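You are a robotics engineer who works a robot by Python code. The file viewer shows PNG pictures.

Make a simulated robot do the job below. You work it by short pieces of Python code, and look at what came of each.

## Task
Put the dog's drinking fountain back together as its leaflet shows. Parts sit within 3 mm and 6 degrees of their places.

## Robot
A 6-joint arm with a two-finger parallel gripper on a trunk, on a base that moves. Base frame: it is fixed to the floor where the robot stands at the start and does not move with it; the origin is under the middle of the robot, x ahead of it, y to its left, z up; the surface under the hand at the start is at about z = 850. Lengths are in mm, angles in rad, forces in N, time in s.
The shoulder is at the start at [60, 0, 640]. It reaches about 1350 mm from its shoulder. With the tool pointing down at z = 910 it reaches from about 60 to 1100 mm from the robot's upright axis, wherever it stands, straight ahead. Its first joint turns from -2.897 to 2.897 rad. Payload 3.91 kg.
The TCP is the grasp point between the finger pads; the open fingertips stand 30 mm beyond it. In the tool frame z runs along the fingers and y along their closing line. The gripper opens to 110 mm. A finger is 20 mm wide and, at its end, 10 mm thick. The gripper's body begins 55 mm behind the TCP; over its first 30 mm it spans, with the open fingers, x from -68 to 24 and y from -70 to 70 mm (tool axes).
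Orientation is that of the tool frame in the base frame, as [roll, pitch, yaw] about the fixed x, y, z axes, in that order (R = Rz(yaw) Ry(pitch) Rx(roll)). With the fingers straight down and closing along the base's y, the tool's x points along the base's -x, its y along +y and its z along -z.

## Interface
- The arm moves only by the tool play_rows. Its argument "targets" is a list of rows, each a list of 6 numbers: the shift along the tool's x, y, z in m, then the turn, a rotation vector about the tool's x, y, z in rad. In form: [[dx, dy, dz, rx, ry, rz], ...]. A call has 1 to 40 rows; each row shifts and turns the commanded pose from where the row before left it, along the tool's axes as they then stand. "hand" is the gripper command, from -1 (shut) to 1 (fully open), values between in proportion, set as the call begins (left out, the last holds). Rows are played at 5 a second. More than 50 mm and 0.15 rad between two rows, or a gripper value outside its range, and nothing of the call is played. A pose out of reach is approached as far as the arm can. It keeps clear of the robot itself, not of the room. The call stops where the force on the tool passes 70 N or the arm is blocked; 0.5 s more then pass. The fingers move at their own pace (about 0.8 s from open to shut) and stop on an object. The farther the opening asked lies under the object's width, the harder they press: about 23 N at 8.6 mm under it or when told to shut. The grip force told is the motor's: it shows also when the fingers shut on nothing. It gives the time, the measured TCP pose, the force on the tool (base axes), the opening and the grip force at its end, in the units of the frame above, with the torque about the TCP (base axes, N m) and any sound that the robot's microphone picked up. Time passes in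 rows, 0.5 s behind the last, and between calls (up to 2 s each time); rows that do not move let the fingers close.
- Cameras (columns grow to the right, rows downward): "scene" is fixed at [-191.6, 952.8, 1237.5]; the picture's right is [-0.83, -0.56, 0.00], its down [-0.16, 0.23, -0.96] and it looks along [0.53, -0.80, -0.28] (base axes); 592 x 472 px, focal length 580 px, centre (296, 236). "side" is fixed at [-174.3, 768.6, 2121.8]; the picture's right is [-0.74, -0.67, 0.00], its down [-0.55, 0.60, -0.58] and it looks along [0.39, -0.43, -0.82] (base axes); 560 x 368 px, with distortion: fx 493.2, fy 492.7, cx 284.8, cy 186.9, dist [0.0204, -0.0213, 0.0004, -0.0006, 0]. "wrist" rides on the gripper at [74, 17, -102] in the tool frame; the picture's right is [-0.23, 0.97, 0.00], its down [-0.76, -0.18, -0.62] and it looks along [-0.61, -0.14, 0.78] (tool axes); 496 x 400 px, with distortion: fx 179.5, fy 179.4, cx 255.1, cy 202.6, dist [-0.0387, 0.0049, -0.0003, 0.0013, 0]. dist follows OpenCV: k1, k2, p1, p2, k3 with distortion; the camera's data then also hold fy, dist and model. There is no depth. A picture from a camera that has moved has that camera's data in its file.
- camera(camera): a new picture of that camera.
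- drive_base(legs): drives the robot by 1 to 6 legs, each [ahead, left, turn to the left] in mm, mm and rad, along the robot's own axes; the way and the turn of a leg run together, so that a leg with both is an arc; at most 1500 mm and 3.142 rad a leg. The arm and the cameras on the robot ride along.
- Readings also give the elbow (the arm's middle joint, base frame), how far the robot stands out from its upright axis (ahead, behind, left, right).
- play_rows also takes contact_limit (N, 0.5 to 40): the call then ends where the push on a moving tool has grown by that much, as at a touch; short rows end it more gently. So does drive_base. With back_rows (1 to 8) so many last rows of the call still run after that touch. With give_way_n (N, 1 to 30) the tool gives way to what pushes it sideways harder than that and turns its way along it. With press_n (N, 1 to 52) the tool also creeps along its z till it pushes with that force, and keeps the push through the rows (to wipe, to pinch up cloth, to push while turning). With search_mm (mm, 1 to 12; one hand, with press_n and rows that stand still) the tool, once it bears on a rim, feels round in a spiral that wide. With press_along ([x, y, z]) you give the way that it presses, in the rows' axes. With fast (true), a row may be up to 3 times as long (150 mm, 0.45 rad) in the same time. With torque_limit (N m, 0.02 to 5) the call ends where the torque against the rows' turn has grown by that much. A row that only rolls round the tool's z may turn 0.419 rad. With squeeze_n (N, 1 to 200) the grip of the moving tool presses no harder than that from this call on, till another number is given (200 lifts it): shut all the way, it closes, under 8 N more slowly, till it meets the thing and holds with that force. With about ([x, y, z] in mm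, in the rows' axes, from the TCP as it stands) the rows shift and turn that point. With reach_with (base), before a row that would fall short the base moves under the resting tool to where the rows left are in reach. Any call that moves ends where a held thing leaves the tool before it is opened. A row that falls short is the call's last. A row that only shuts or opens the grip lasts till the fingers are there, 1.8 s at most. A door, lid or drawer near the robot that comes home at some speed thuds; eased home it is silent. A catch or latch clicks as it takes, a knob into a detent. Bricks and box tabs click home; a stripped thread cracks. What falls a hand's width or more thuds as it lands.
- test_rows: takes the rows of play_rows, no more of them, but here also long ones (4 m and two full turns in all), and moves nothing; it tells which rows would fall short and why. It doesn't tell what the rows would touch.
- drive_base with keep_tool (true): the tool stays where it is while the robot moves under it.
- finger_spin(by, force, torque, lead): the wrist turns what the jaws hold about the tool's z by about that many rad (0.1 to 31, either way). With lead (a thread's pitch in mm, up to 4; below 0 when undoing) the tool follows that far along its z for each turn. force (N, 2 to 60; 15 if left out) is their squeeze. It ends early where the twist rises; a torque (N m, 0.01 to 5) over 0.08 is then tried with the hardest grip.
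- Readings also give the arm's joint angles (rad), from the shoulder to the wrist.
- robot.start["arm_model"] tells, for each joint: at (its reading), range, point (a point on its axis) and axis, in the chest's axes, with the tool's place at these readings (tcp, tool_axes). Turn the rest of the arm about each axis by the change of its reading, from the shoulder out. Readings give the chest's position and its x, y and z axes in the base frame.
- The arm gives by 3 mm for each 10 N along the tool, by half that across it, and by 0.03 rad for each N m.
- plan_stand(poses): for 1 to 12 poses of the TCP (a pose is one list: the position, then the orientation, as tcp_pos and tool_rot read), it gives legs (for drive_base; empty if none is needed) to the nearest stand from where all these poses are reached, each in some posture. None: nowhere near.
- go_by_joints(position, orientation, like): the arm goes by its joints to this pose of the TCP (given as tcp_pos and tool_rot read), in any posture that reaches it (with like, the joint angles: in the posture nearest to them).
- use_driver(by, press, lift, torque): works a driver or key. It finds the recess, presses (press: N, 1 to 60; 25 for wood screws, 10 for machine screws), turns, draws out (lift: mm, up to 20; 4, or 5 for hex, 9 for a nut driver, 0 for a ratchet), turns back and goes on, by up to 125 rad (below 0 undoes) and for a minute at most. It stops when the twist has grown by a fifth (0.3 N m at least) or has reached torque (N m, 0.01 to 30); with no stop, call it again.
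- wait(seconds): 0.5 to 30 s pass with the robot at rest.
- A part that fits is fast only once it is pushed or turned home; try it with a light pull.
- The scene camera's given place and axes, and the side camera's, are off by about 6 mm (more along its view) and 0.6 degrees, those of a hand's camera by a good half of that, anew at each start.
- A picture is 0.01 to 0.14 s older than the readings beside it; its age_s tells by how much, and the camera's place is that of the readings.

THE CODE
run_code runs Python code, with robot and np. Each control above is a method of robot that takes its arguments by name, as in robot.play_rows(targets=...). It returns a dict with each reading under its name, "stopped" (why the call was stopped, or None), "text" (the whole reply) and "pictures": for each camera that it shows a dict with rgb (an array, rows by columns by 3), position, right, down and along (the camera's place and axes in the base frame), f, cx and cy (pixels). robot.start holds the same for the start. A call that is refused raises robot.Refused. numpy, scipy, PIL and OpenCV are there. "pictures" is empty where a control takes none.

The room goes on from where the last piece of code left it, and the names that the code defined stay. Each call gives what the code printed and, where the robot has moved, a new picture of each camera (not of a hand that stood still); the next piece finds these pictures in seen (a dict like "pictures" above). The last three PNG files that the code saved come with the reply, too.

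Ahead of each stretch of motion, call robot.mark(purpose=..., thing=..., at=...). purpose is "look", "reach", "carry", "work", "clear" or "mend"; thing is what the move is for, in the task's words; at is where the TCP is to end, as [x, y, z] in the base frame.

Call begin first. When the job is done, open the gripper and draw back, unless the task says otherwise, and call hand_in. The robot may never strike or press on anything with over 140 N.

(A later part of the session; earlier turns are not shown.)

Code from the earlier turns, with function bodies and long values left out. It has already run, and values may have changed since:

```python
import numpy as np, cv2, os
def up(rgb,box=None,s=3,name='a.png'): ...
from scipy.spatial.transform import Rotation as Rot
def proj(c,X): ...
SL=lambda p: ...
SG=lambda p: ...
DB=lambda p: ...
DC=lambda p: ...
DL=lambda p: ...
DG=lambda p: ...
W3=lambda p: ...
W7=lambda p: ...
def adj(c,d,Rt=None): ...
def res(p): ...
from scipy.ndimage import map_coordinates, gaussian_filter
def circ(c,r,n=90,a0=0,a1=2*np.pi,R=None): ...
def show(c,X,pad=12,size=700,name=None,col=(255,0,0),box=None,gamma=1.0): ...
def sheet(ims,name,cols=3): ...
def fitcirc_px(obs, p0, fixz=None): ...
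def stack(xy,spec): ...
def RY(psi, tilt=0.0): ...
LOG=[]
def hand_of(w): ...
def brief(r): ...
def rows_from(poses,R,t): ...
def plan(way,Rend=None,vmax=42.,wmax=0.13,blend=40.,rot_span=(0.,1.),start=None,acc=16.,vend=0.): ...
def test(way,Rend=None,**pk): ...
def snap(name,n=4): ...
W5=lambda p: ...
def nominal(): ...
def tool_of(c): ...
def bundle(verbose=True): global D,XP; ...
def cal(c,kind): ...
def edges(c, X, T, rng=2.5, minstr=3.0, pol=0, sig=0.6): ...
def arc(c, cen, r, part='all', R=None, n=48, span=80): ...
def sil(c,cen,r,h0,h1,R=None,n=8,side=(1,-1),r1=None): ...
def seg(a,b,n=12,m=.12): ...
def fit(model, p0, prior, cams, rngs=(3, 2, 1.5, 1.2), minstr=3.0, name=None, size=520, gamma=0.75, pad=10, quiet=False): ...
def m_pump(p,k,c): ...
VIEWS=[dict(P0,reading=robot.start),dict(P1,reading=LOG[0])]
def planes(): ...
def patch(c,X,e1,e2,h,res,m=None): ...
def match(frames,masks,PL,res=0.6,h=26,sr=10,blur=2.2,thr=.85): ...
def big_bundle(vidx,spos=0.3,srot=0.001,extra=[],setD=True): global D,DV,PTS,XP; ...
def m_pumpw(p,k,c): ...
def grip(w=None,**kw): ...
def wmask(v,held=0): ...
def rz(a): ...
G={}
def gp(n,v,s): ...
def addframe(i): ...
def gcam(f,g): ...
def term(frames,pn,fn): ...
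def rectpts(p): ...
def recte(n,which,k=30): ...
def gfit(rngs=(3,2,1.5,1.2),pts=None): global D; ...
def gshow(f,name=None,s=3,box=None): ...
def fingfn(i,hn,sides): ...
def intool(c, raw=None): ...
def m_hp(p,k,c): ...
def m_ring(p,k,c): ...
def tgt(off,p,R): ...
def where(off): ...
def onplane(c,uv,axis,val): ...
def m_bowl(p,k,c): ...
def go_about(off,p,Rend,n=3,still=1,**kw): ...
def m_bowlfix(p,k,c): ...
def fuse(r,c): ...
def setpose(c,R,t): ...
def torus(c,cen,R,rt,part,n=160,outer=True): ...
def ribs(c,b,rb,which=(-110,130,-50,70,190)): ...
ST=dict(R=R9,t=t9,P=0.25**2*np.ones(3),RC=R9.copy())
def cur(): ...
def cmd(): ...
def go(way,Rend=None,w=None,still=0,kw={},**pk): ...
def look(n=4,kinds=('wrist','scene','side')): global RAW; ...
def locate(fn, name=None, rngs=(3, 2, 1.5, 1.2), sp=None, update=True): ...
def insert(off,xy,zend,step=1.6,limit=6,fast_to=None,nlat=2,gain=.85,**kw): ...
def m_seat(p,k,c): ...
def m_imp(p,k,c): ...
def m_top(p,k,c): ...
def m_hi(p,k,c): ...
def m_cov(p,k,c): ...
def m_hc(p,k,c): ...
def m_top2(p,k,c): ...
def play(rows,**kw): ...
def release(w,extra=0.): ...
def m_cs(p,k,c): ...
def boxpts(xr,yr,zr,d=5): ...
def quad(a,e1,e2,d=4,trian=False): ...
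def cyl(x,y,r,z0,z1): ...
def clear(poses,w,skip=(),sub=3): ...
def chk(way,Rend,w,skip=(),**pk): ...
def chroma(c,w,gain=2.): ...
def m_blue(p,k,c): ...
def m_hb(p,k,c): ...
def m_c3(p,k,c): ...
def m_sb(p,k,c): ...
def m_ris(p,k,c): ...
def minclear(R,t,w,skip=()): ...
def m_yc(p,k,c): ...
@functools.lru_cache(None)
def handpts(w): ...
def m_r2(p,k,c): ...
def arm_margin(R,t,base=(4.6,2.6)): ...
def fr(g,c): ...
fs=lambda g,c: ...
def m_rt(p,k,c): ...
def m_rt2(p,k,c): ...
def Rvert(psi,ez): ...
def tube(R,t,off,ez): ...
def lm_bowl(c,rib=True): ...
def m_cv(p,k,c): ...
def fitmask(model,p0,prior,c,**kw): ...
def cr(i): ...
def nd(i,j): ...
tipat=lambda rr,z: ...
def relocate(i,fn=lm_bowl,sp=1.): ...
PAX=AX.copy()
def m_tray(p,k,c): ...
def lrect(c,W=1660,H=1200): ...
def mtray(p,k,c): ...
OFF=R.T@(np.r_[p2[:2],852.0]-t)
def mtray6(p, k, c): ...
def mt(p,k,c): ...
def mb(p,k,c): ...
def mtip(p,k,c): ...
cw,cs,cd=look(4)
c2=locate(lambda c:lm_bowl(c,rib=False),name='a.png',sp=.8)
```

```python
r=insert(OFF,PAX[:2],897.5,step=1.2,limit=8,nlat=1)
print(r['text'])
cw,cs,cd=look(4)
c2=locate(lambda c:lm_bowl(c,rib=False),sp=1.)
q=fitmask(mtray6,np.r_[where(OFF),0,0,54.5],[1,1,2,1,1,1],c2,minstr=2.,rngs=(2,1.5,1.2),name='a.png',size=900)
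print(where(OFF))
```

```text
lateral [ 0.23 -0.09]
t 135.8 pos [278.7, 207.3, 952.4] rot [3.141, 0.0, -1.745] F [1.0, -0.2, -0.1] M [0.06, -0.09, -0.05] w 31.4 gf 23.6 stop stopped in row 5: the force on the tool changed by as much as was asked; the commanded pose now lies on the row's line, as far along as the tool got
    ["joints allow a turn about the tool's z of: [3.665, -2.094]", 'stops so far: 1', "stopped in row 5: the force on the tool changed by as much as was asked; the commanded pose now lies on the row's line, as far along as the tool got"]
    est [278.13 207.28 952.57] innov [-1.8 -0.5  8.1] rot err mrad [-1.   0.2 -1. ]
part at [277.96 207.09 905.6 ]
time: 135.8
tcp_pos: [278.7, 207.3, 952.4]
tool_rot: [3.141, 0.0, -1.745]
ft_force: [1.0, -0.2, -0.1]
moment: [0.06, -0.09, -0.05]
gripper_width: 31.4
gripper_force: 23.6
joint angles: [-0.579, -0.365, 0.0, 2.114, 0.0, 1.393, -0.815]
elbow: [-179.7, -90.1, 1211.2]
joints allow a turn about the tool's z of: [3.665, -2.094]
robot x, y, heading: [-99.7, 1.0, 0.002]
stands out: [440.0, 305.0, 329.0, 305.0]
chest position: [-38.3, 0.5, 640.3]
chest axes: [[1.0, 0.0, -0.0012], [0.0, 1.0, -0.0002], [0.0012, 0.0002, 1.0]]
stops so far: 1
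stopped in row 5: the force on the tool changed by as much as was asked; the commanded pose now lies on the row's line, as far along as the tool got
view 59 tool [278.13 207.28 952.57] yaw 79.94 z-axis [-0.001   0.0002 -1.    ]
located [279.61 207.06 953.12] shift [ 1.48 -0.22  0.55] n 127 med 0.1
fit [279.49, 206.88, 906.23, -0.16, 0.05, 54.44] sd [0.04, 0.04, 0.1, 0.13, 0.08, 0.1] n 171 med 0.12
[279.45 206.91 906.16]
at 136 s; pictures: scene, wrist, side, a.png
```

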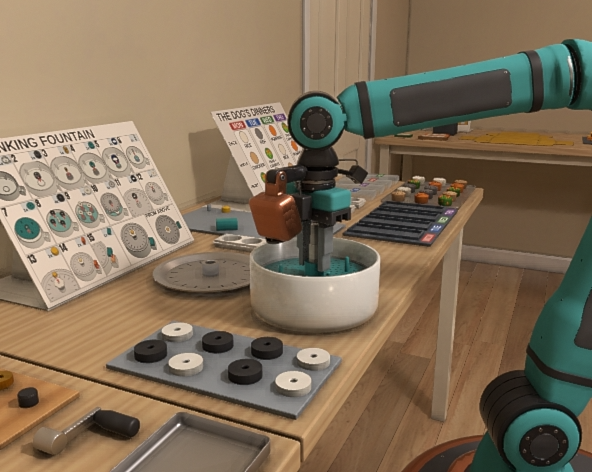

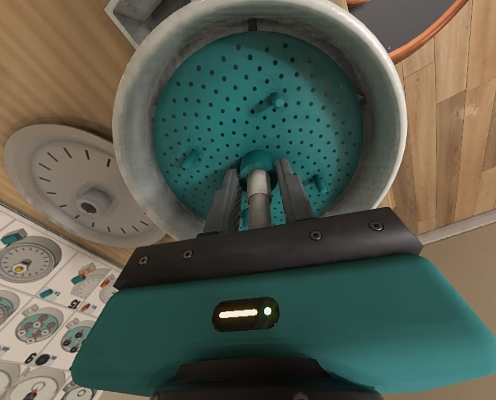

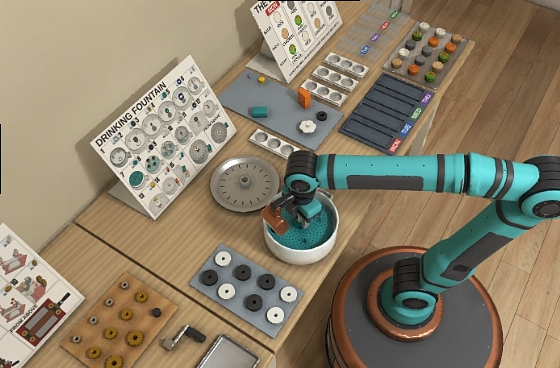

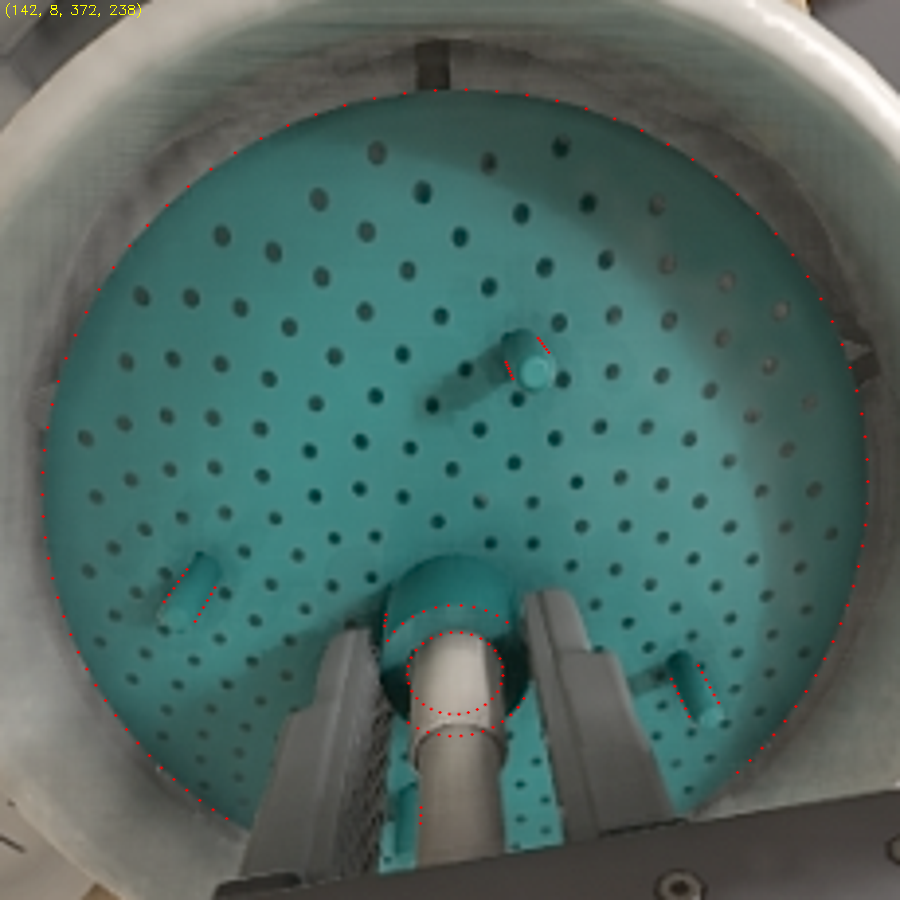

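```python
ims=[]
def ribpts(a,z,r0=84.2,r1=100,h=2.84):
    e=np.array([np.cos(a),np.sin(a),0]); n=np.array([-np.sin(a),np.cos(a),0]); o=np.r_[PAX[:2],0]
    return np.vstack([o+e*r+n*s*h+[0,0,z] for r in np.linspace(r0,r1,5) for s in (1,-1)])
for vi,kind,angs in [(53,'wrist',[189.35,309.35,129.35,9.35]),(54,'scene',[309.35]),(54,'side',[309.35,249.35,9.35])]:
    c=cal(VIEWS[vi][kind],kind)
    for a in angs:
        P1=ribpts(np.radians(a),902.5); P2=ribpts(np.radians(a),906)
        uv=proj(c,P1).mean(0); h=22 if kind=='wrist' else 12
        box=(int(uv[0]-h),int(uv[1]-h),int(uv[0]-h)+2*h,int(uv[1]-h)+2*h)
        im=show(c,[P1],box=box,size=400,gamma=.8); s=400/(2*h)
        for p_ in proj(c,P2): cv2.circle(im,(int((p_[0]-box[0]+.5)*s),int((p_[1]-box[1]+.5)*s)),1,(0,255,0),-1)
        ims.append(im)
sheet(ims,'a.png',4)
up(cs['rgb'],(270,170,370,290),9,'s.png')
```

```text
at 136 s; pictures: a.png, s.png
```

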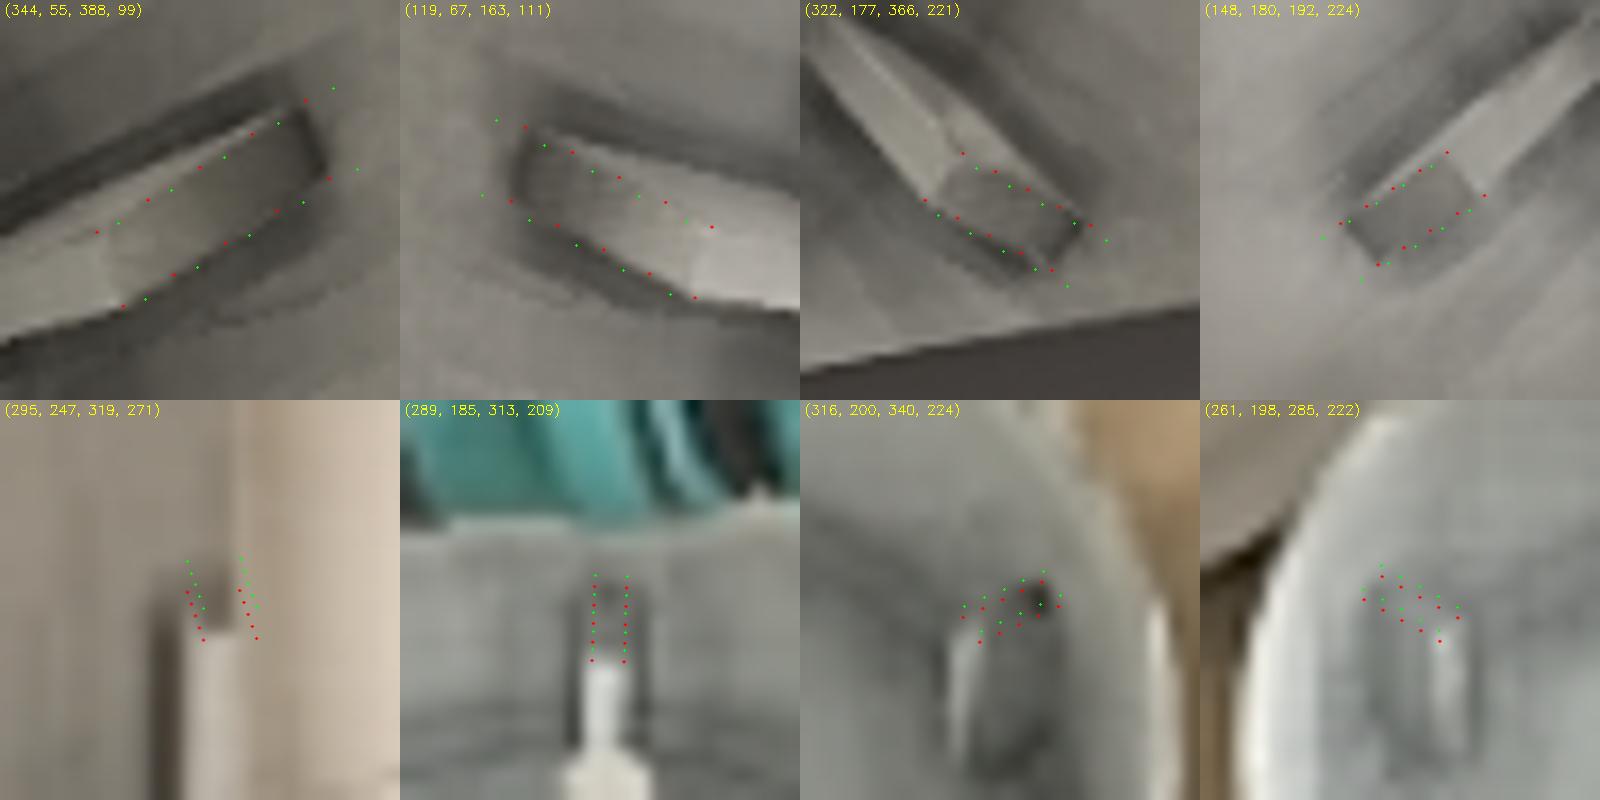

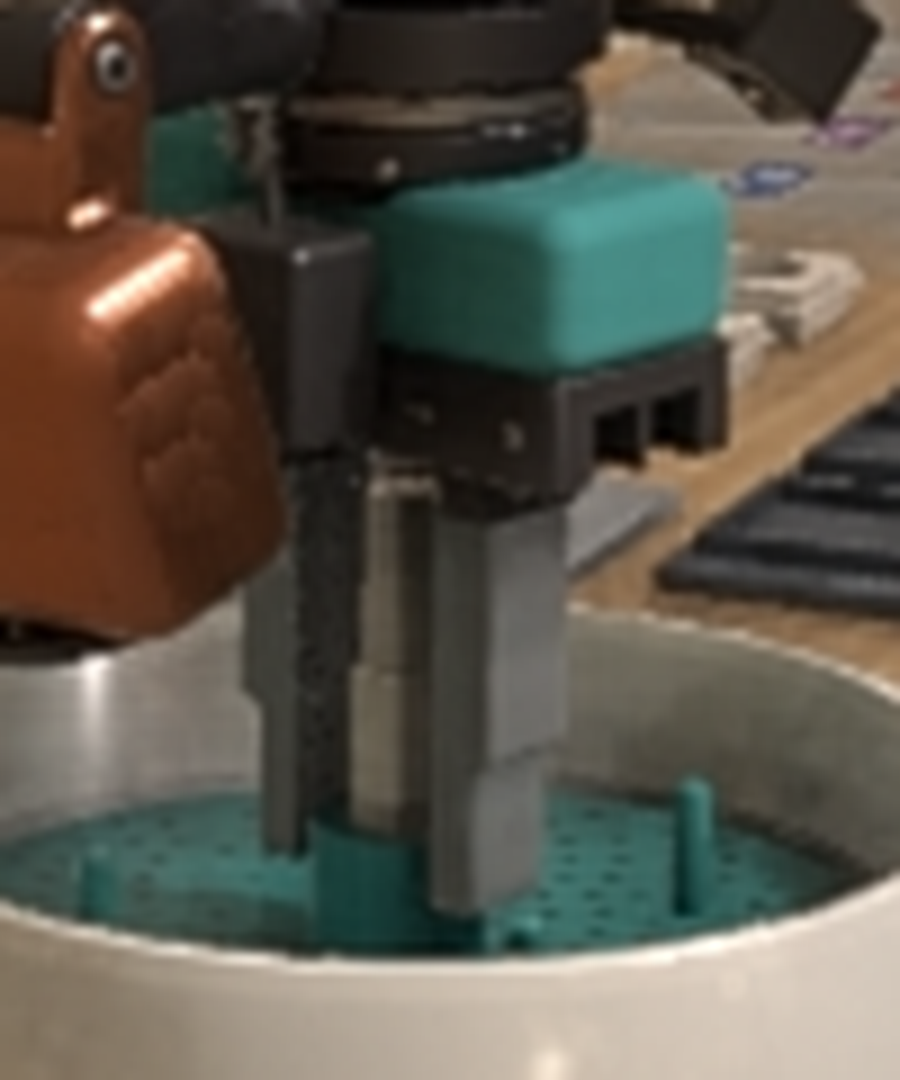

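```python
def mt2(p,k,c):
    q=np.array(p[:10]); 
    if k==1: q[:2]+=p[10:12]
    return mtray(q,k,c)
cs_=[cal(VIEWS[i]['wrist'],'wrist') for i in (54,55)]
def masked(model,p0,vis):
    ms=[wmask(VIEWS[i]) if i is not None else None for i in vis]
    def mm(p,k,cc):
        if ms[k] is None: return model(p,k,cc)
        out=[]
        for e,e0 in zip(model(p,k,cc),model(np.array(p0,float),k,cc)):
            u=proj(cc,e0[0]); ok=(ms[k][np.clip(u[:,1],0,399).astype(int),np.clip(u[:,0],0,495).astype(int)]>0); out.append((e[0][ok],e[1][ok]))
        return out
    return mm
p0=np.r_[G['tray0'],-.5,.3]
pj=fit(masked(mt2,p0,(54,55)),p0,[3,3,5,5,5,1,1.5,4,2,.5,1,1],cs_,minstr=2.)
# fixed cameras, tray on the table
def mt3(p,k,c):
    o=np.array(p[:3]); return [arc(c,o+[0,0,.3],p[3],(-85,85),n=100),arc(c,o+[0,0,3],p[3],(95,265),n=100)]
fit(mt3,[519,464.5,851,94],[3,3,3,3],[cal(VIEWS[53][k],k) for k in ('scene','side')],name='a.png',size=700)
for i,L in enumerate(LOG):
    if 'heard' in L['text'] or L['kw'].get('contact_limit') or 'press_n' in L['kw']:
        print(i,L['time'],L['kw'],len(L['rows']),'dz',round(sum(w[2] for w in L['rows'])*1000,1),L['tcp_pos'][2],L['ft_force'],(L['stopped'] or '')[:18],[l for l in L['text'].split('\n') if 'heard' in l])
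```

```text
fit [518.83, 464.79, 853.52, 93.26, 878.95, 15.89, 9.95, 54.47, 57.77, 3.48, -0.52, 0.32] sd [0.1, 0.24, 0.57, 0.32, 0.48, 0.08, 0.09, 0.08, 0.21, 0.05, 0.05, 0.05] n 393 med 0.13
fit [519.9, 465.14, 849.53, 94.23] sd [0.23, 0.17, 0.16, 0.08] n 192 med 0.13
Traceback (most recent call last):
  File "code99", line 23, in <module>
    if 'heard' in L['text'] or L['kw'].get('contact_limit') or 'press_n' in L['kw']:
                               ~^^^^^^
KeyError: 'kw'
at 136 s; pictures: a.png
```

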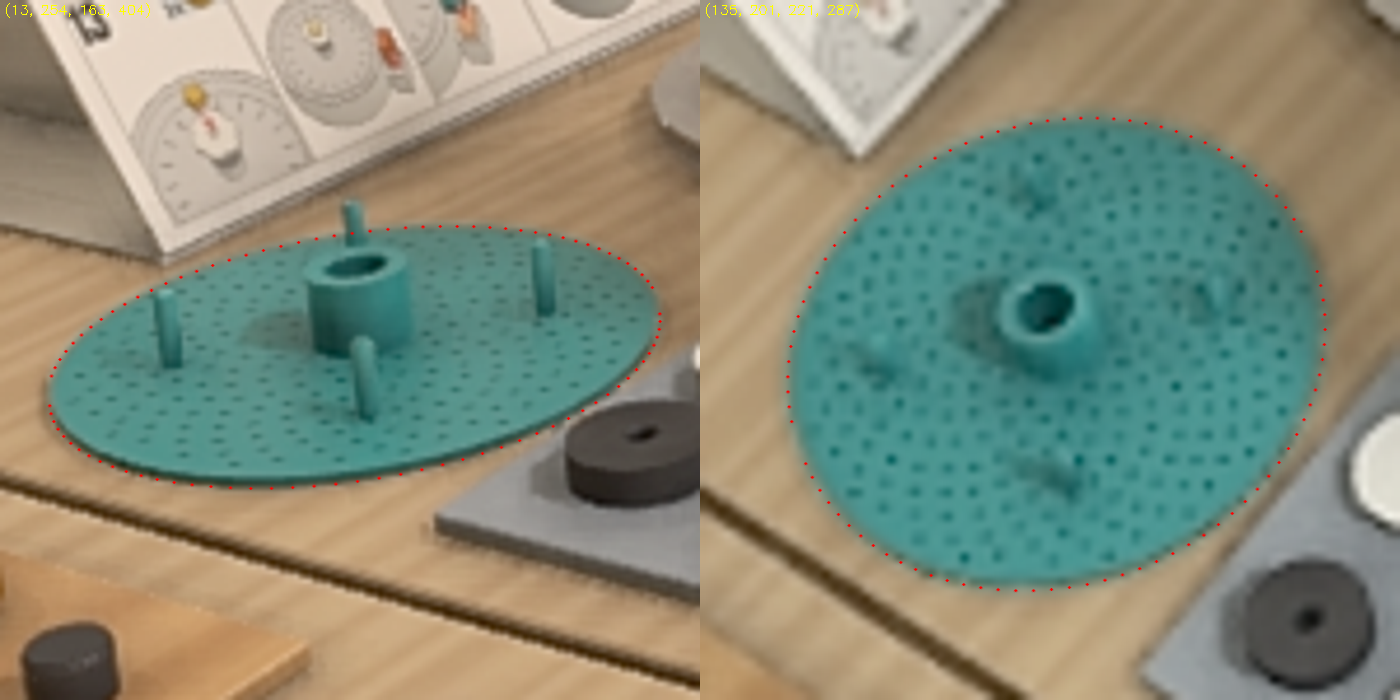

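```python
for i,L in enumerate(LOG):
    kw=L.get('kw',{})
    if 'heard' in L['text'] or kw.get('contact_limit') or 'press_n' in kw or abs(L['ft_force'][2])>3:
        print(i,L['time'],kw,len(L.get('rows',[])),'dz',round(sum(w[2] for w in L.get('rows',[]))*1000,1),L['tcp_pos'][2],L['ft_force'],L['gripper_width'],(L['stopped'] or '')[:18],[l for l in L['text'].split('\n') if 'heard' in l])
```

```text
10 19.6 {'contact_limit': 6} 6 dz 5.5 896.1 [1.2, -1.9, 4.9] 38.6  []
16 32.4 {'contact_limit': 4} 4 dz 8.5 934.6 [0.0, -0.6, -0.2] 16.2  []
17 35.6 {'contact_limit': 6} 12 dz 20.8 916.4 [0.0, 1.5, 0.3] 16.2 stopped in row 12: ['heard: snap']
18 36.8 {'contact_limit': 12} 5 dz 2.4 916.1 [0.3, -1.4, 7.0] 16.2  []
24 50.4 {'contact_limit': 5} 7 dz 21.8 922.8 [0.3, 0.4, 0.1] 38.9  []
25 52.4 {'contact_limit': 14} 9 dz 12.1 914.5 [-0.1, -3.6, 12.1] 38.9  ['heard: snap']
31 66.6 {'contact_limit': 5} 5 dz 14.7 950.7 [-0.5, 1.5, 0.2] 55.8  []
32 69.9 {'contact_limit': 6} 16 dz 46.1 910.9 [0.2, 0.4, -1.1] 55.8 stopped in row 14: []
33 70.7 {'contact_limit': 14} 3 dz 4.2 910.6 [1.5, -1.5, 9.4] 55.8  []
42 91.5 {'contact_limit': 4} 4 dz 11.2 978.6 [0.0, 0.5, -0.6] 16.5  []
43 93.4 {'contact_limit': 8} 8 dz 9.4 968.0 [1.5, -0.3, -0.1] 16.5  []
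44 95.2 {'contact_limit': 7} 8 dz 5.9 963.1 [0.2, 0.6, -0.4] 16.5 stopped in row 6:  ['heard: snap, pop']
45 96.3 {'contact_limit': 15} 5 dz 2.5 963.0 [-0.2, -1.8, 9.4] 16.5  []
48 100.6 {} 8 dz 5.4 965.2 [-1.3, -0.2, 12.6] 16.5  []
50 105.3 {'contact_limit': 17} 12 dz 11.4 964.8 [-1.3, -2.2, 15.5] 16.5  []
52 111.5 {'contact_limit': 18} 15 dz 29.0 965.0 [2.1, 0.1, 16.1] 16.5  []
53 112.8 {} 6 dz 2.9 965.0 [-3.1, -1.2, 25.7] 16.5  []
54 113.6 {} 3 dz -6.8 965.2 [-1.1, -0.9, 3.7] 16.5  []
58 120.3 {'contact_limit': 17} 10 dz 11.4 927.7 [0.7, 0.6, 1.2] 0.0 stopped in row 9:  ['heard: snap']
63 130.8 {'contact_limit': 4} 9 dz 36.4 1014.4 [1.2, -0.3, -1.9] 31.3  []
64 134.4 {'contact_limit': 4} 14 dz 61.5 953.1 [-0.2, -0.5, -1.9] 31.3  []
65 135.8 {'contact_limit': 8} 8 dz 8.9 952.4 [1.0, -0.2, -0.1] 31.4 stopped in row 5:  []
at 136 s; pictures: none, as the robot has not moved
```

```python
robot.mark(purpose='work',thing='filter tray',at=[279.5,207.6,952.5])
RC,t=cmd(); d=np.r_[np.array(PAX[:2])-where(OFF)[:2],0]; print(d)
poses=[(RC,t+d+[0,0,-z]) for z in (0,1.3,2.6,3.9,5.0,5.0,2.5,0.3)]
r=play(rows_from(poses,RC,t)); print([l for l in r['text'].split('\n') if 'heard' in l])
cw,cs,cd=look(4)
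c2=locate(lambda c:lm_bowl(c,rib=False),sp=1.)
def mtray6(p,k,c):
    R=Rot.from_rotvec(np.radians([p[3],p[4],0])).as_matrix(); o=np.array(p[:3]); e=R[:,2]
    L=[arc(c,o+e*3,93.7,'all',R=R,n=120),arc(c,o+e*28.7,15.95,(-80,80),R=R,n=40),sil(c,o,15.95,6,16,R=R)]
    for j in range(4):
        an=np.radians(p[5]+90*j); L.append(sil(c,o+R@[58*np.cos(an),58*np.sin(an),0],3.5,7,23,R=R,n=6))
    return L
q=fitmask(mtray6,np.r_[PAX[:2],903.5,0,0,54.5],[1,1,2,1,1,1],c2,minstr=2.,rngs=(2,1.5,1.2))
```

```text
[0.015761   0.59744863 0.        ]
t 137.6 pos [279.0, 208.3, 952.4] rot [-3.141, 0.0, -1.745] F [-1.1, -1.6, 0.9] M [-0.04, 0.02, -0.04] w 31.3 gf 22.5 stop None
    ["joints allow a turn about the tool's z of: [3.665, -2.094]", 'heard: pop', 'stops so far: 1']
    est [279.12 208.01 952.69] innov [-1.3  0.9 -0.3] rot err mrad [-1.  -0.  -1.3]
['heard: pop']
view 60 tool [279.12 208.01 952.69] yaw 79.96 z-axis [-0.001   0.0004 -1.    ]
located [280.08 208.25 953.17] shift [0.96 0.24 0.48] n 124 med 0.1
fit [280.22, 208.84, 904.05, -0.09, -0.04, 54.52] sd [0.05, 0.04, 0.1, 0.13, 0.09, 0.1] n 142 med 0.1
at 138 s; pictures: scene, wrist, side
```

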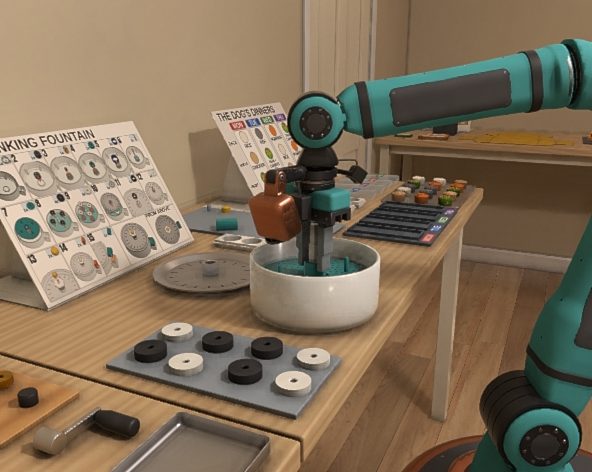

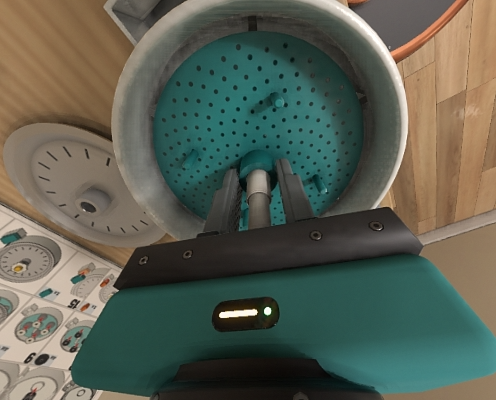

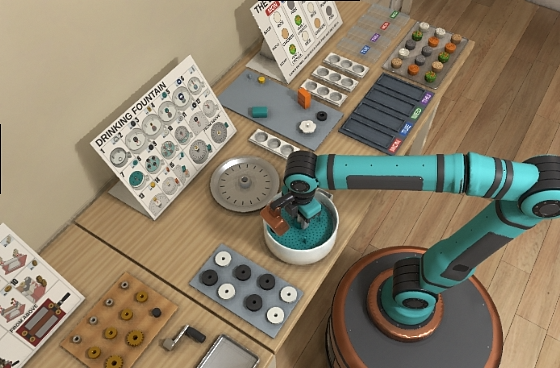

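```python
def mtube(p,k,c):
    # p: xy at z=950, tilt about x,y (deg), step z
    R=Rot.from_rotvec(np.radians([p[2],p[3],0])).as_matrix(); o=np.array([p[0],p[1],950.])
    return [sil(c,o,8.55,-14,p[4]-952,R=R,n=14),sil(c,o,6.5,p[4]-945,32,R=R,n=10),arc(c,o+R[:,2]*(p[4]-950),8.3,(-70,70),R=R,n=40)]
ims=[]
for i in (58,59,60):
    c=cal(VIEWS[i]['wrist'],'wrist')
    pp=fit(mtube,[PAX[0],PAX[1],0,0,963],[2,2,2,2,1],[c],minstr=2.,rngs=(2,1.5,1.2))
    qq=fitmask(mtray6,np.r_[PAX[:2],903.5,0,0,54.5],[1,1,2,1,1,1],c,minstr=2.,rngs=(2,1.5,1.2))
    ims.append(show(c,[e[0] for e in mtube(pp,0,c)],box=(220,145,300,235),size=520,gamma=.7))
for i in (58,59,60):
    c=cal(VIEWS[i]['scene'],'scene'); ims.append(show(c,[circ([PAX[0],PAX[1],994.7],6.5,12)],box=(290,210,340,266),size=520,gamma=.7))
sheet(ims,'a.png',3)
```

```text
fit [277.82, 203.21, 0.68, -0.68, 969.25] sd [0.25, 0.58, 1.35, 0.57, 0.67] n 64 med 0.17
fit [279.53, 208.43, 904.22, -0.0, -0.13, 54.56] sd [0.05, 0.04, 0.1, 0.13, 0.09, 0.11] n 139 med 0.09
fit [277.89, 203.66, 0.48, -0.21, 968.3] sd [0.23, 0.56, 1.29, 0.54, 0.7] n 66 med 0.16
fit [279.77, 207.7, 904.04, -0.05, -0.04, 54.42] sd [0.05, 0.04, 0.1, 0.13, 0.08, 0.1] n 142 med 0.09
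fit [278.4, 204.47, 2.9, -0.85, 969.71] sd [0.23, 0.55, 1.51, 0.61, 0.86] n 62 med 0.16
fit [280.22, 208.84, 904.05, -0.09, -0.04, 54.52] sd [0.05, 0.04, 0.1, 0.13, 0.09, 0.1] n 142 med 0.1
at 138 s; pictures: a.png
```

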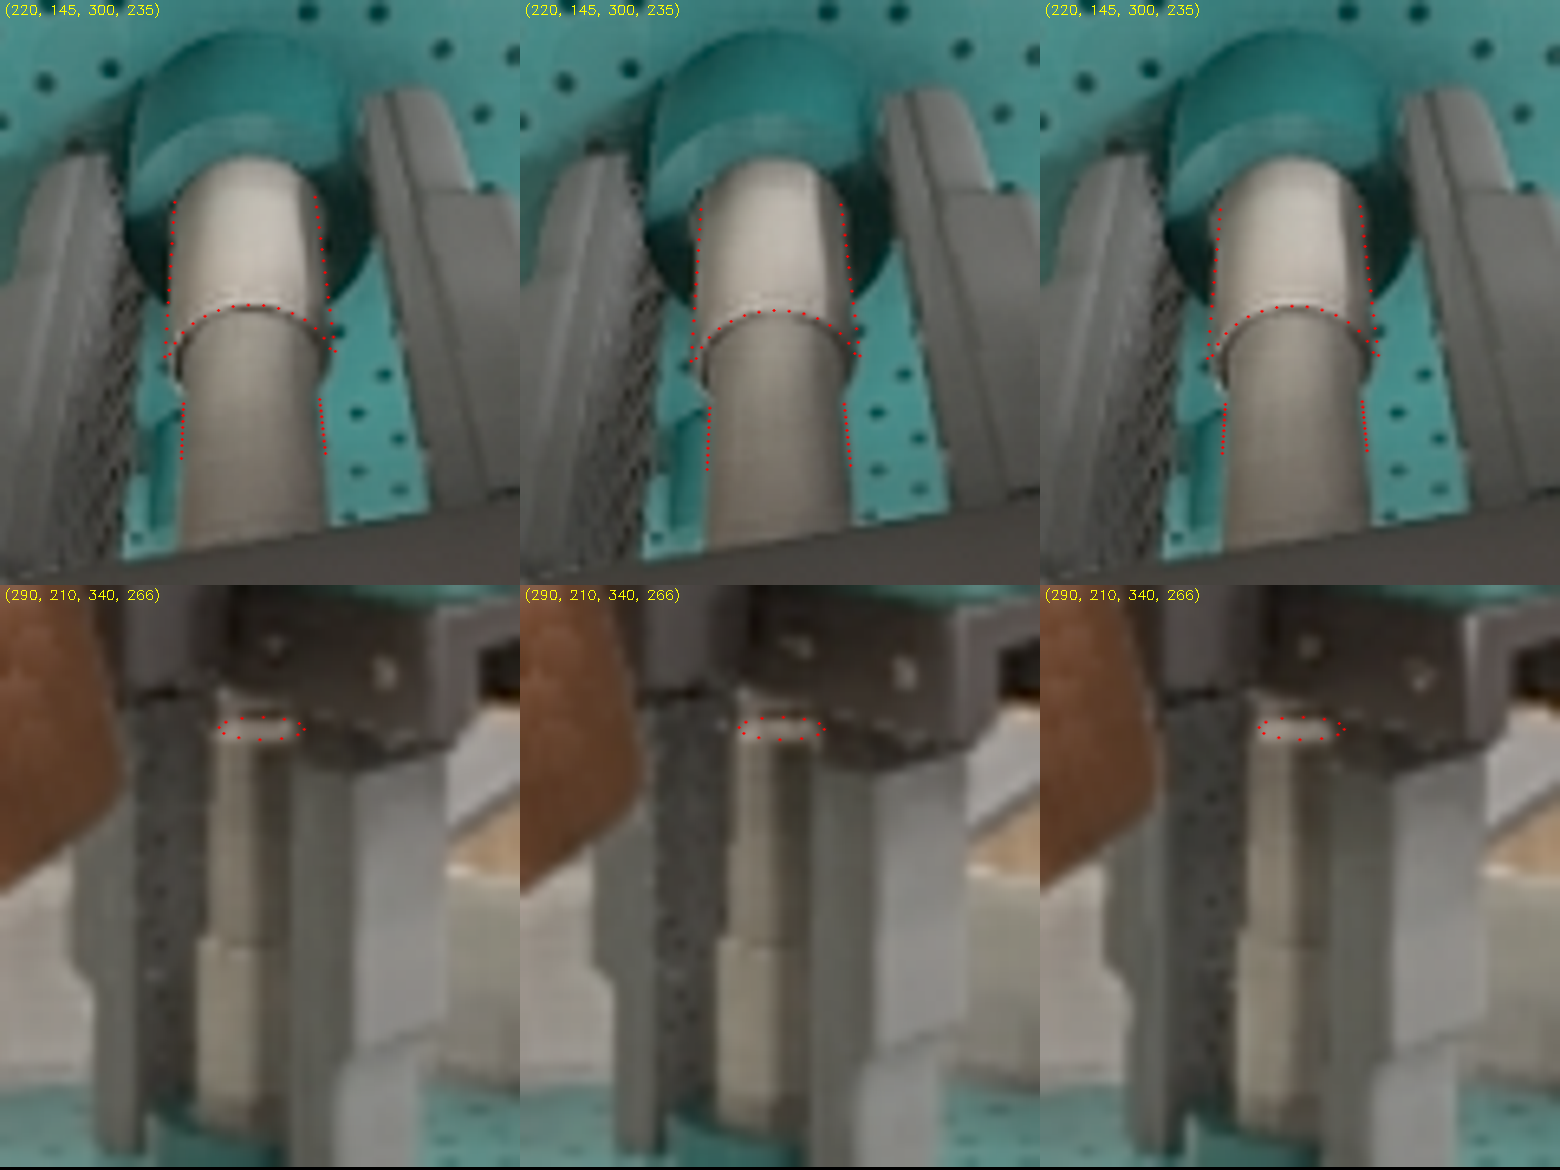

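```python
big=[cal(snap(k,12),k) for k in ('scene',)][0]
def lat(c,X,T,rng=1.5):
    uv,nn,ok,st=edges(c,X,T,rng,2.); d=((uv-proj(c,X))*np.sign(nn[:,:1])*nn).sum(1); return np.round(d[ok].mean()*np.linalg.norm(X[0]-c['position'])/c['f'],2) if ok.any() else None
for i,c in [(j,cal(VIEWS[j]['scene'],'scene')) for j in (54,58,59,60)]+[('now',big)]:
    o=np.r_[PAX[:2],0]; row=[]
    for (r_,a,b) in [(8.55,936,946),(8.55,948,960),(6.5,967,978),(6.5,979,990)]:
        row.append([lat(c,*sil(c,o,r_,a,b,n=8,side=(s,))) for s in (1,-1)])
    row.append([lat(c,*sil(c,o,104.95,890,930,n=20,side=(s,))) for s in (1,-1)])
    print(i,[[None if v is None else float(v) for v in x] for x in row])
```

```text
54 [[0.07, -0.86], [0.98, -0.98], [0.3, -0.74], [0.84, -0.62], [-0.36, -0.21]]
58 [[-0.29, -0.85], [1.41, -0.94], [-1.73, -1.39], [-1.45, -0.91], [-0.27, -0.2]]
59 [[None, -0.84], [None, -0.96], [-1.63, -1.29], [-1.58, -0.35], [-0.27, -0.2]]
60 [[None, -0.98], [None, -1.06], [-1.74, -1.58], [-1.49, -1.55], [-0.27, -0.2]]
now [[None, -0.98], [None, -1.06], [-1.74, -1.58], [-1.5, -1.55], [-0.27, -0.2]]
at 138 s; pictures: none, as the robot has not moved
```

```python
def mtube2(p,k,c):
    R=Rot.from_rotvec(np.radians([p[2],p[3],0])).as_matrix(); o=np.array([p[0],p[1],963.])
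    return [sil(c,o,8.5,-26,-4,R=R,n=14),sil(c,o,6.5,6,18,R=R,n=12),arc(c,o,6.6,(-70,70),R=R,n=50)]
ims=[]
for i in (58,59,60):
    c=cal(VIEWS[i]['wrist'],'wrist'); o=np.r_[PAX[:2],0]; row=[]
    for (r_,a,b) in [(8.5,938,948),(8.5,949,959),(6.5,968,974),(6.5,975,981)]:
        row.append([lat(c,*sil(c,o,r_,a,b,n=8,side=(s,)),rng=2.5) for s in (1,-1)])
    print(i,[[None if v is None else float(v) for v in x] for x in row],[round(float(np.mean(x)),2) for x in row])
    # profile along the tube's near line
    v=c['position']-o; v[2]=0; v/=np.linalg.norm(v); zz=np.arange(926,972,.1); X=o+v*8.5+np.c_[0*zz,0*zz,zz]
    uv=proj(c,X); g=gaussian_filter(c['rgb'].astype(float)[...,0],.5); pr_=np.mean([map_coordinates(g,[uv[:,1],uv[:,0]+dx],order=3) for dx in (-1,0,1)],0)
    dg=np.gradient(pr_); print('   hub edge z',zz[np.argmax(dg[:120])].round(1),'step dark line z',zz[300+np.argmin(pr_[300:])].round(1),'step edge',zz[300+np.argmin(dg[300:])].round(1))
    ims.append(show(c,[circ([PAX[0],PAX[1],932.7],8.5,24)],box=(236,158,282,210),size=520,gamma=.6))
sheet(ims,'a.png',3)
```

```text
58 [[-0.69, -1.14], [-0.03, 0.53], [-0.41, 0.61], [-0.73, 0.54]] [-0.91, 0.25, 0.1, -0.09]
   hub edge z 931.6 step dark line z 963.2 step edge 962.4
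59 [[-0.67, 0.47], [0.09, 0.89], [-0.39, 0.46], [-0.22, 0.52]] [-0.1, 0.49, 0.04, 0.15]
   hub edge z 930.8 step dark line z 963.6 step edge 962.5
60 [[-0.64, 0.06], [-0.05, 0.68], [-0.7, 0.29], [-0.66, 0.2]] [-0.29, 0.32, -0.2, -0.23]
   hub edge z 932.9 step dark line z 964.3 step edge 963.4
at 138 s; pictures: a.png
```

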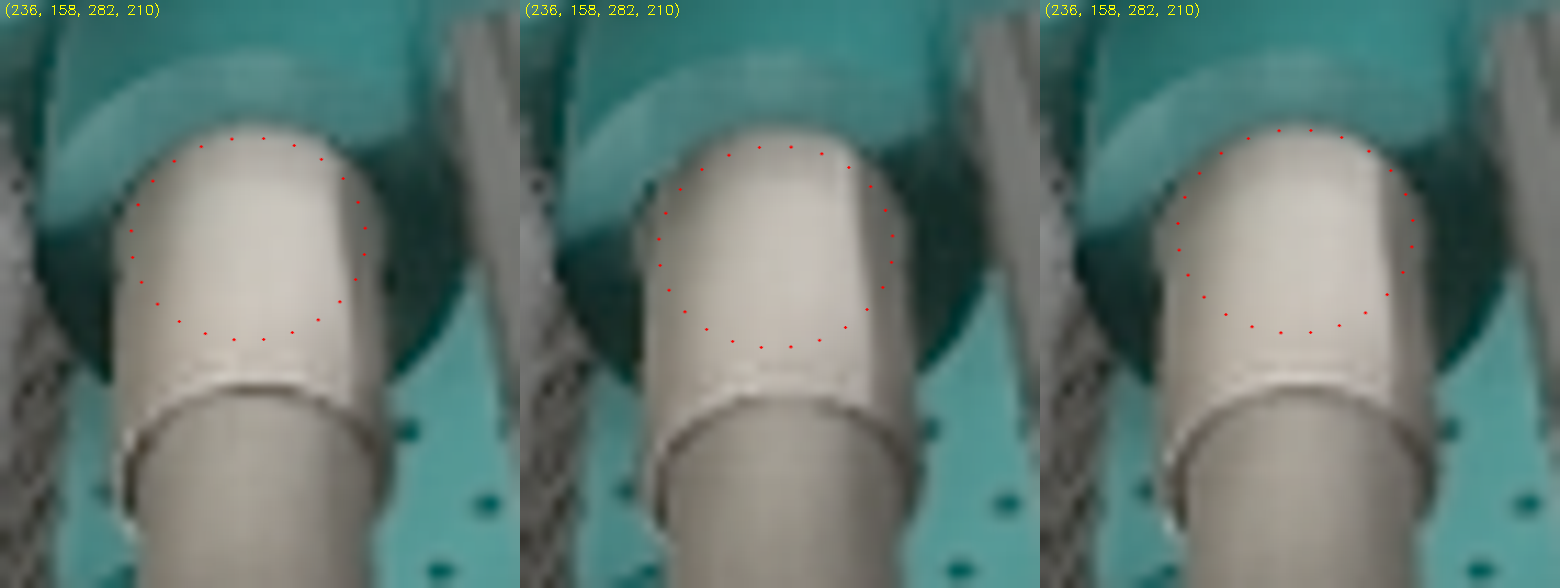

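```python
robot.mark(purpose='mend',thing='filter tray',at=[279.5,207.2,953.4])
OFF=np.array([-0.6,-0.1,49.2])
RC,t=cmd(); print(where(OFF))
r=play(rows_from([(RC,t+[-.3,-.55,.2]),(RC,t+[-.6,-1.1,.3])],RC,t))
cw,cs,cd=look(6)
c2=locate(lambda c:lm_bowl(c,rib=False),sp=1.)
q=fitmask(mtray6,np.r_[PAX[:2],903.5,0,0,54.5],[1,1,2,1,1,1],c2,minstr=2.,rngs=(2,1.5,1.2))
def tubecheck(i):
    c=cal(VIEWS[i]['wrist'],'wrist'); o=np.r_[PAX[:2],0]; row=[]
    for (r_,a,b) in [(8.5,938,948),(8.5,949,959),(6.5,968,974),(6.5,975,981)]:
        row.append([lat(c,*sil(c,o,r_,a,b,n=8,side=(s,)),rng=2.5) for s in (1,-1)])
    v=c['position']-o; v[2]=0; v/=np.linalg.norm(v); zz=np.arange(956,972,.1); X=o+v*8.5+np.c_[0*zz,0*zz,zz]
    uv=proj(c,X); g=gaussian_filter(c['rgb'].astype(float)[...,0],.5); pr_=np.mean([map_coordinates(g,[uv[:,1],uv[:,0]+dx],order=3) for dx in (-1,0,1)],0)
    print(i,[round(float(np.mean(x)),2) for x in row],'step line',zz[np.argmin(pr_)].round(1),'edge',zz[np.argmin(np.gradient(pr_))].round(1))
for i in (58,59,60,61): tubecheck(i)
ims=[show(cal(VIEWS[i]['scene'],'scene'),[circ([PAX[0],PAX[1],994.7],6.5,12)],box=(290,210,340,266),size=520,gamma=.7) for i in (59,60,61)]
sheet(ims,'a.png',3)
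```

```text
[280.24 208.86 903.97]
t 138.2 pos [279.3, 208.0, 953.6] rot [-3.141, 0.0, -1.745] F [0.3, 0.3, 0.3] M [-0.04, 0.08, -0.04] w 31.3 gf 22.8 stop None
    ["joints allow a turn about the tool's z of: [3.665, -2.094]", 'stops so far: 1']
    est [279.17 207.56 953.3 ] innov [-0.9  1.2 -0.5] rot err mrad [ 0.6 -0.2 -1.5]
view 61 tool [279.17 207.56 953.3 ] yaw 79.97 z-axis [ 0.0005  0.0003 -1.    ]
located [279.54 207.47 953.12] shift [ 0.37 -0.08 -0.18] n 128 med 0.12
fit [279.72, 208.07, 904.02, -0.03, -0.1, 54.53] sd [0.05, 0.04, 0.1, 0.13, 0.09, 0.11] n 137 med 0.08
58 [-0.91, 0.25, 0.1, -0.09] step line 963.2 edge 962.4
59 [-0.1, 0.49, 0.04, 0.15] step line 963.6 edge 962.5
60 [-0.29, 0.32, -0.2, -0.23] step line 964.3 edge 963.4
61 [-0.1, 0.41, -0.14, -0.09] step line 964.2 edge 963.1
at 138 s; pictures: scene, wrist, side, a.png
```

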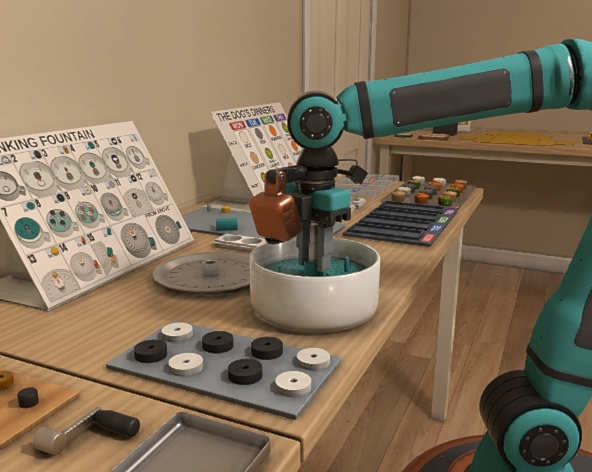

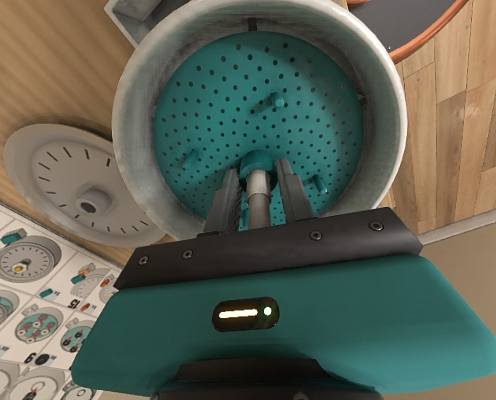

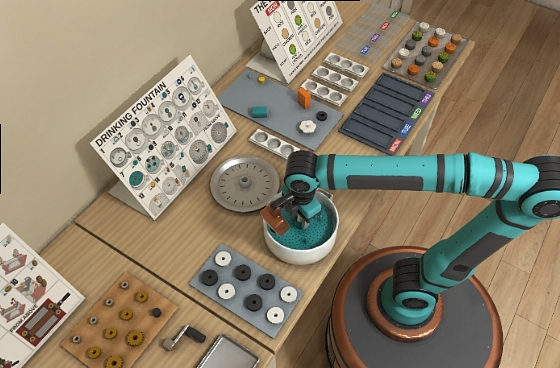

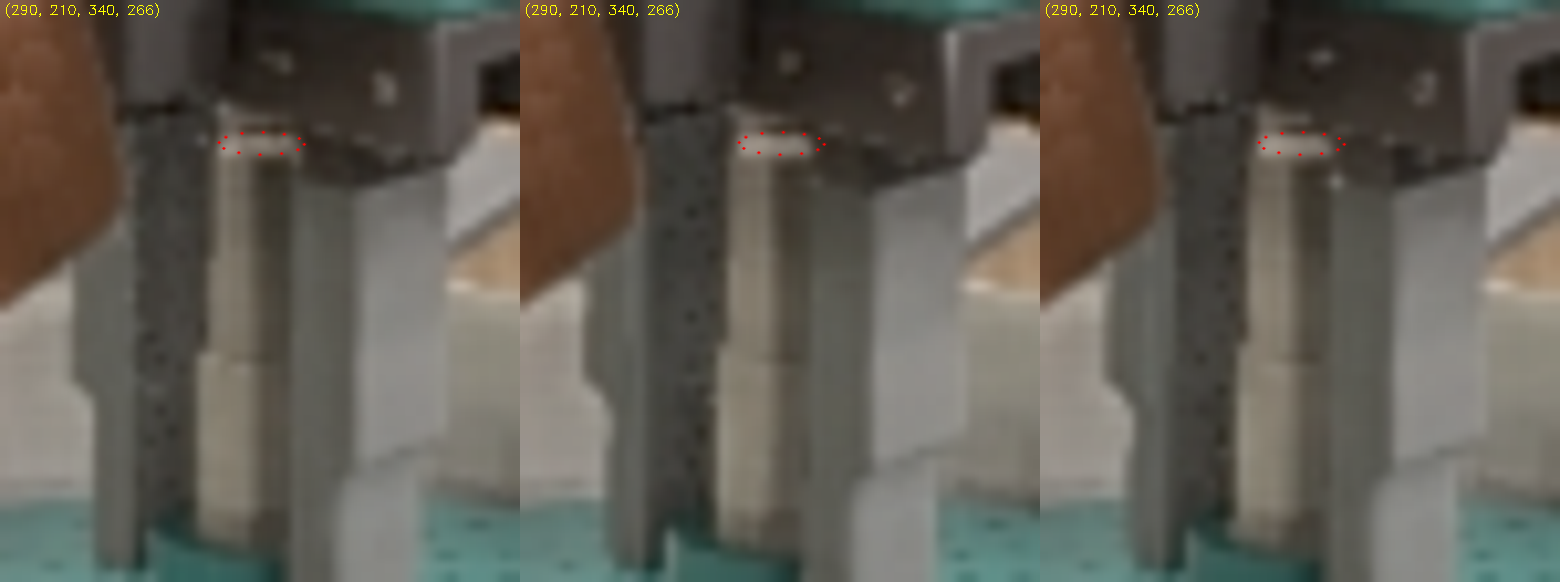

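```python
RC,t=cmd()
r=play(rows_from([(RC,t+[-.2,-.6,.1]),(RC,t+[-.4,-1.25,.2])],RC,t))
cw,cs,cd=look(6)
c2=locate(lambda c:lm_bowl(c,rib=False),sp=1.)
q=fitmask(mtray6,np.r_[PAX[:2],903.5,0,0,54.5],[1,1,2,1,1,1],c2,minstr=2.,rngs=(2,1.5,1.2))
for i in (58,59,60,61,62): tubecheck(i)
ims=[show(cal(VIEWS[i]['scene'],'scene'),[circ([PAX[0],PAX[1],994.7],6.5,12)],box=(290,210,340,266),size=520,gamma=.7) for i in (59,61,62)]
sheet(ims,'a.png',3)
```

```text
t 138.8 pos [278.2, 207.0, 952.5] rot [-3.141, 0.0, -1.745] F [0.1, -0.3, -0.5] M [-0.05, -0.05, 0.0] w 31.4 gf 23.0 stop None
    ["joints allow a turn about the tool's z of: [3.84, -2.094]", 'stops so far: 1']
    est [278.57 206.57 953.11] innov [-1.6  1.  -0.6] rot err mrad [-0.   0.1 -2. ]
view 62 tool [278.57 206.57 953.11] yaw 80.0 z-axis [-0.0001  0.0001 -1.    ]
located [278.99 206.32 953.1 ] shift [ 0.42 -0.25 -0.  ] n 129 med 0.1
fit [279.15, 206.94, 903.99, -0.07, -0.11, 54.57] sd [0.05, 0.04, 0.11, 0.14, 0.09, 0.11] n 136 med 0.1
58 [-0.91, 0.25, 0.1, -0.09] step line 963.2 edge 962.4
59 [-0.1, 0.49, 0.04, 0.15] step line 963.6 edge 962.5
60 [-0.29, 0.32, -0.2, -0.23] step line 964.3 edge 963.4
61 [-0.1, 0.41, -0.14, -0.09] step line 964.2 edge 963.1
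62 [0.0, 0.51, 0.05, -0.05] step line 963.6 edge 962.5
at 139 s; pictures: scene, wrist, side, a.png
```

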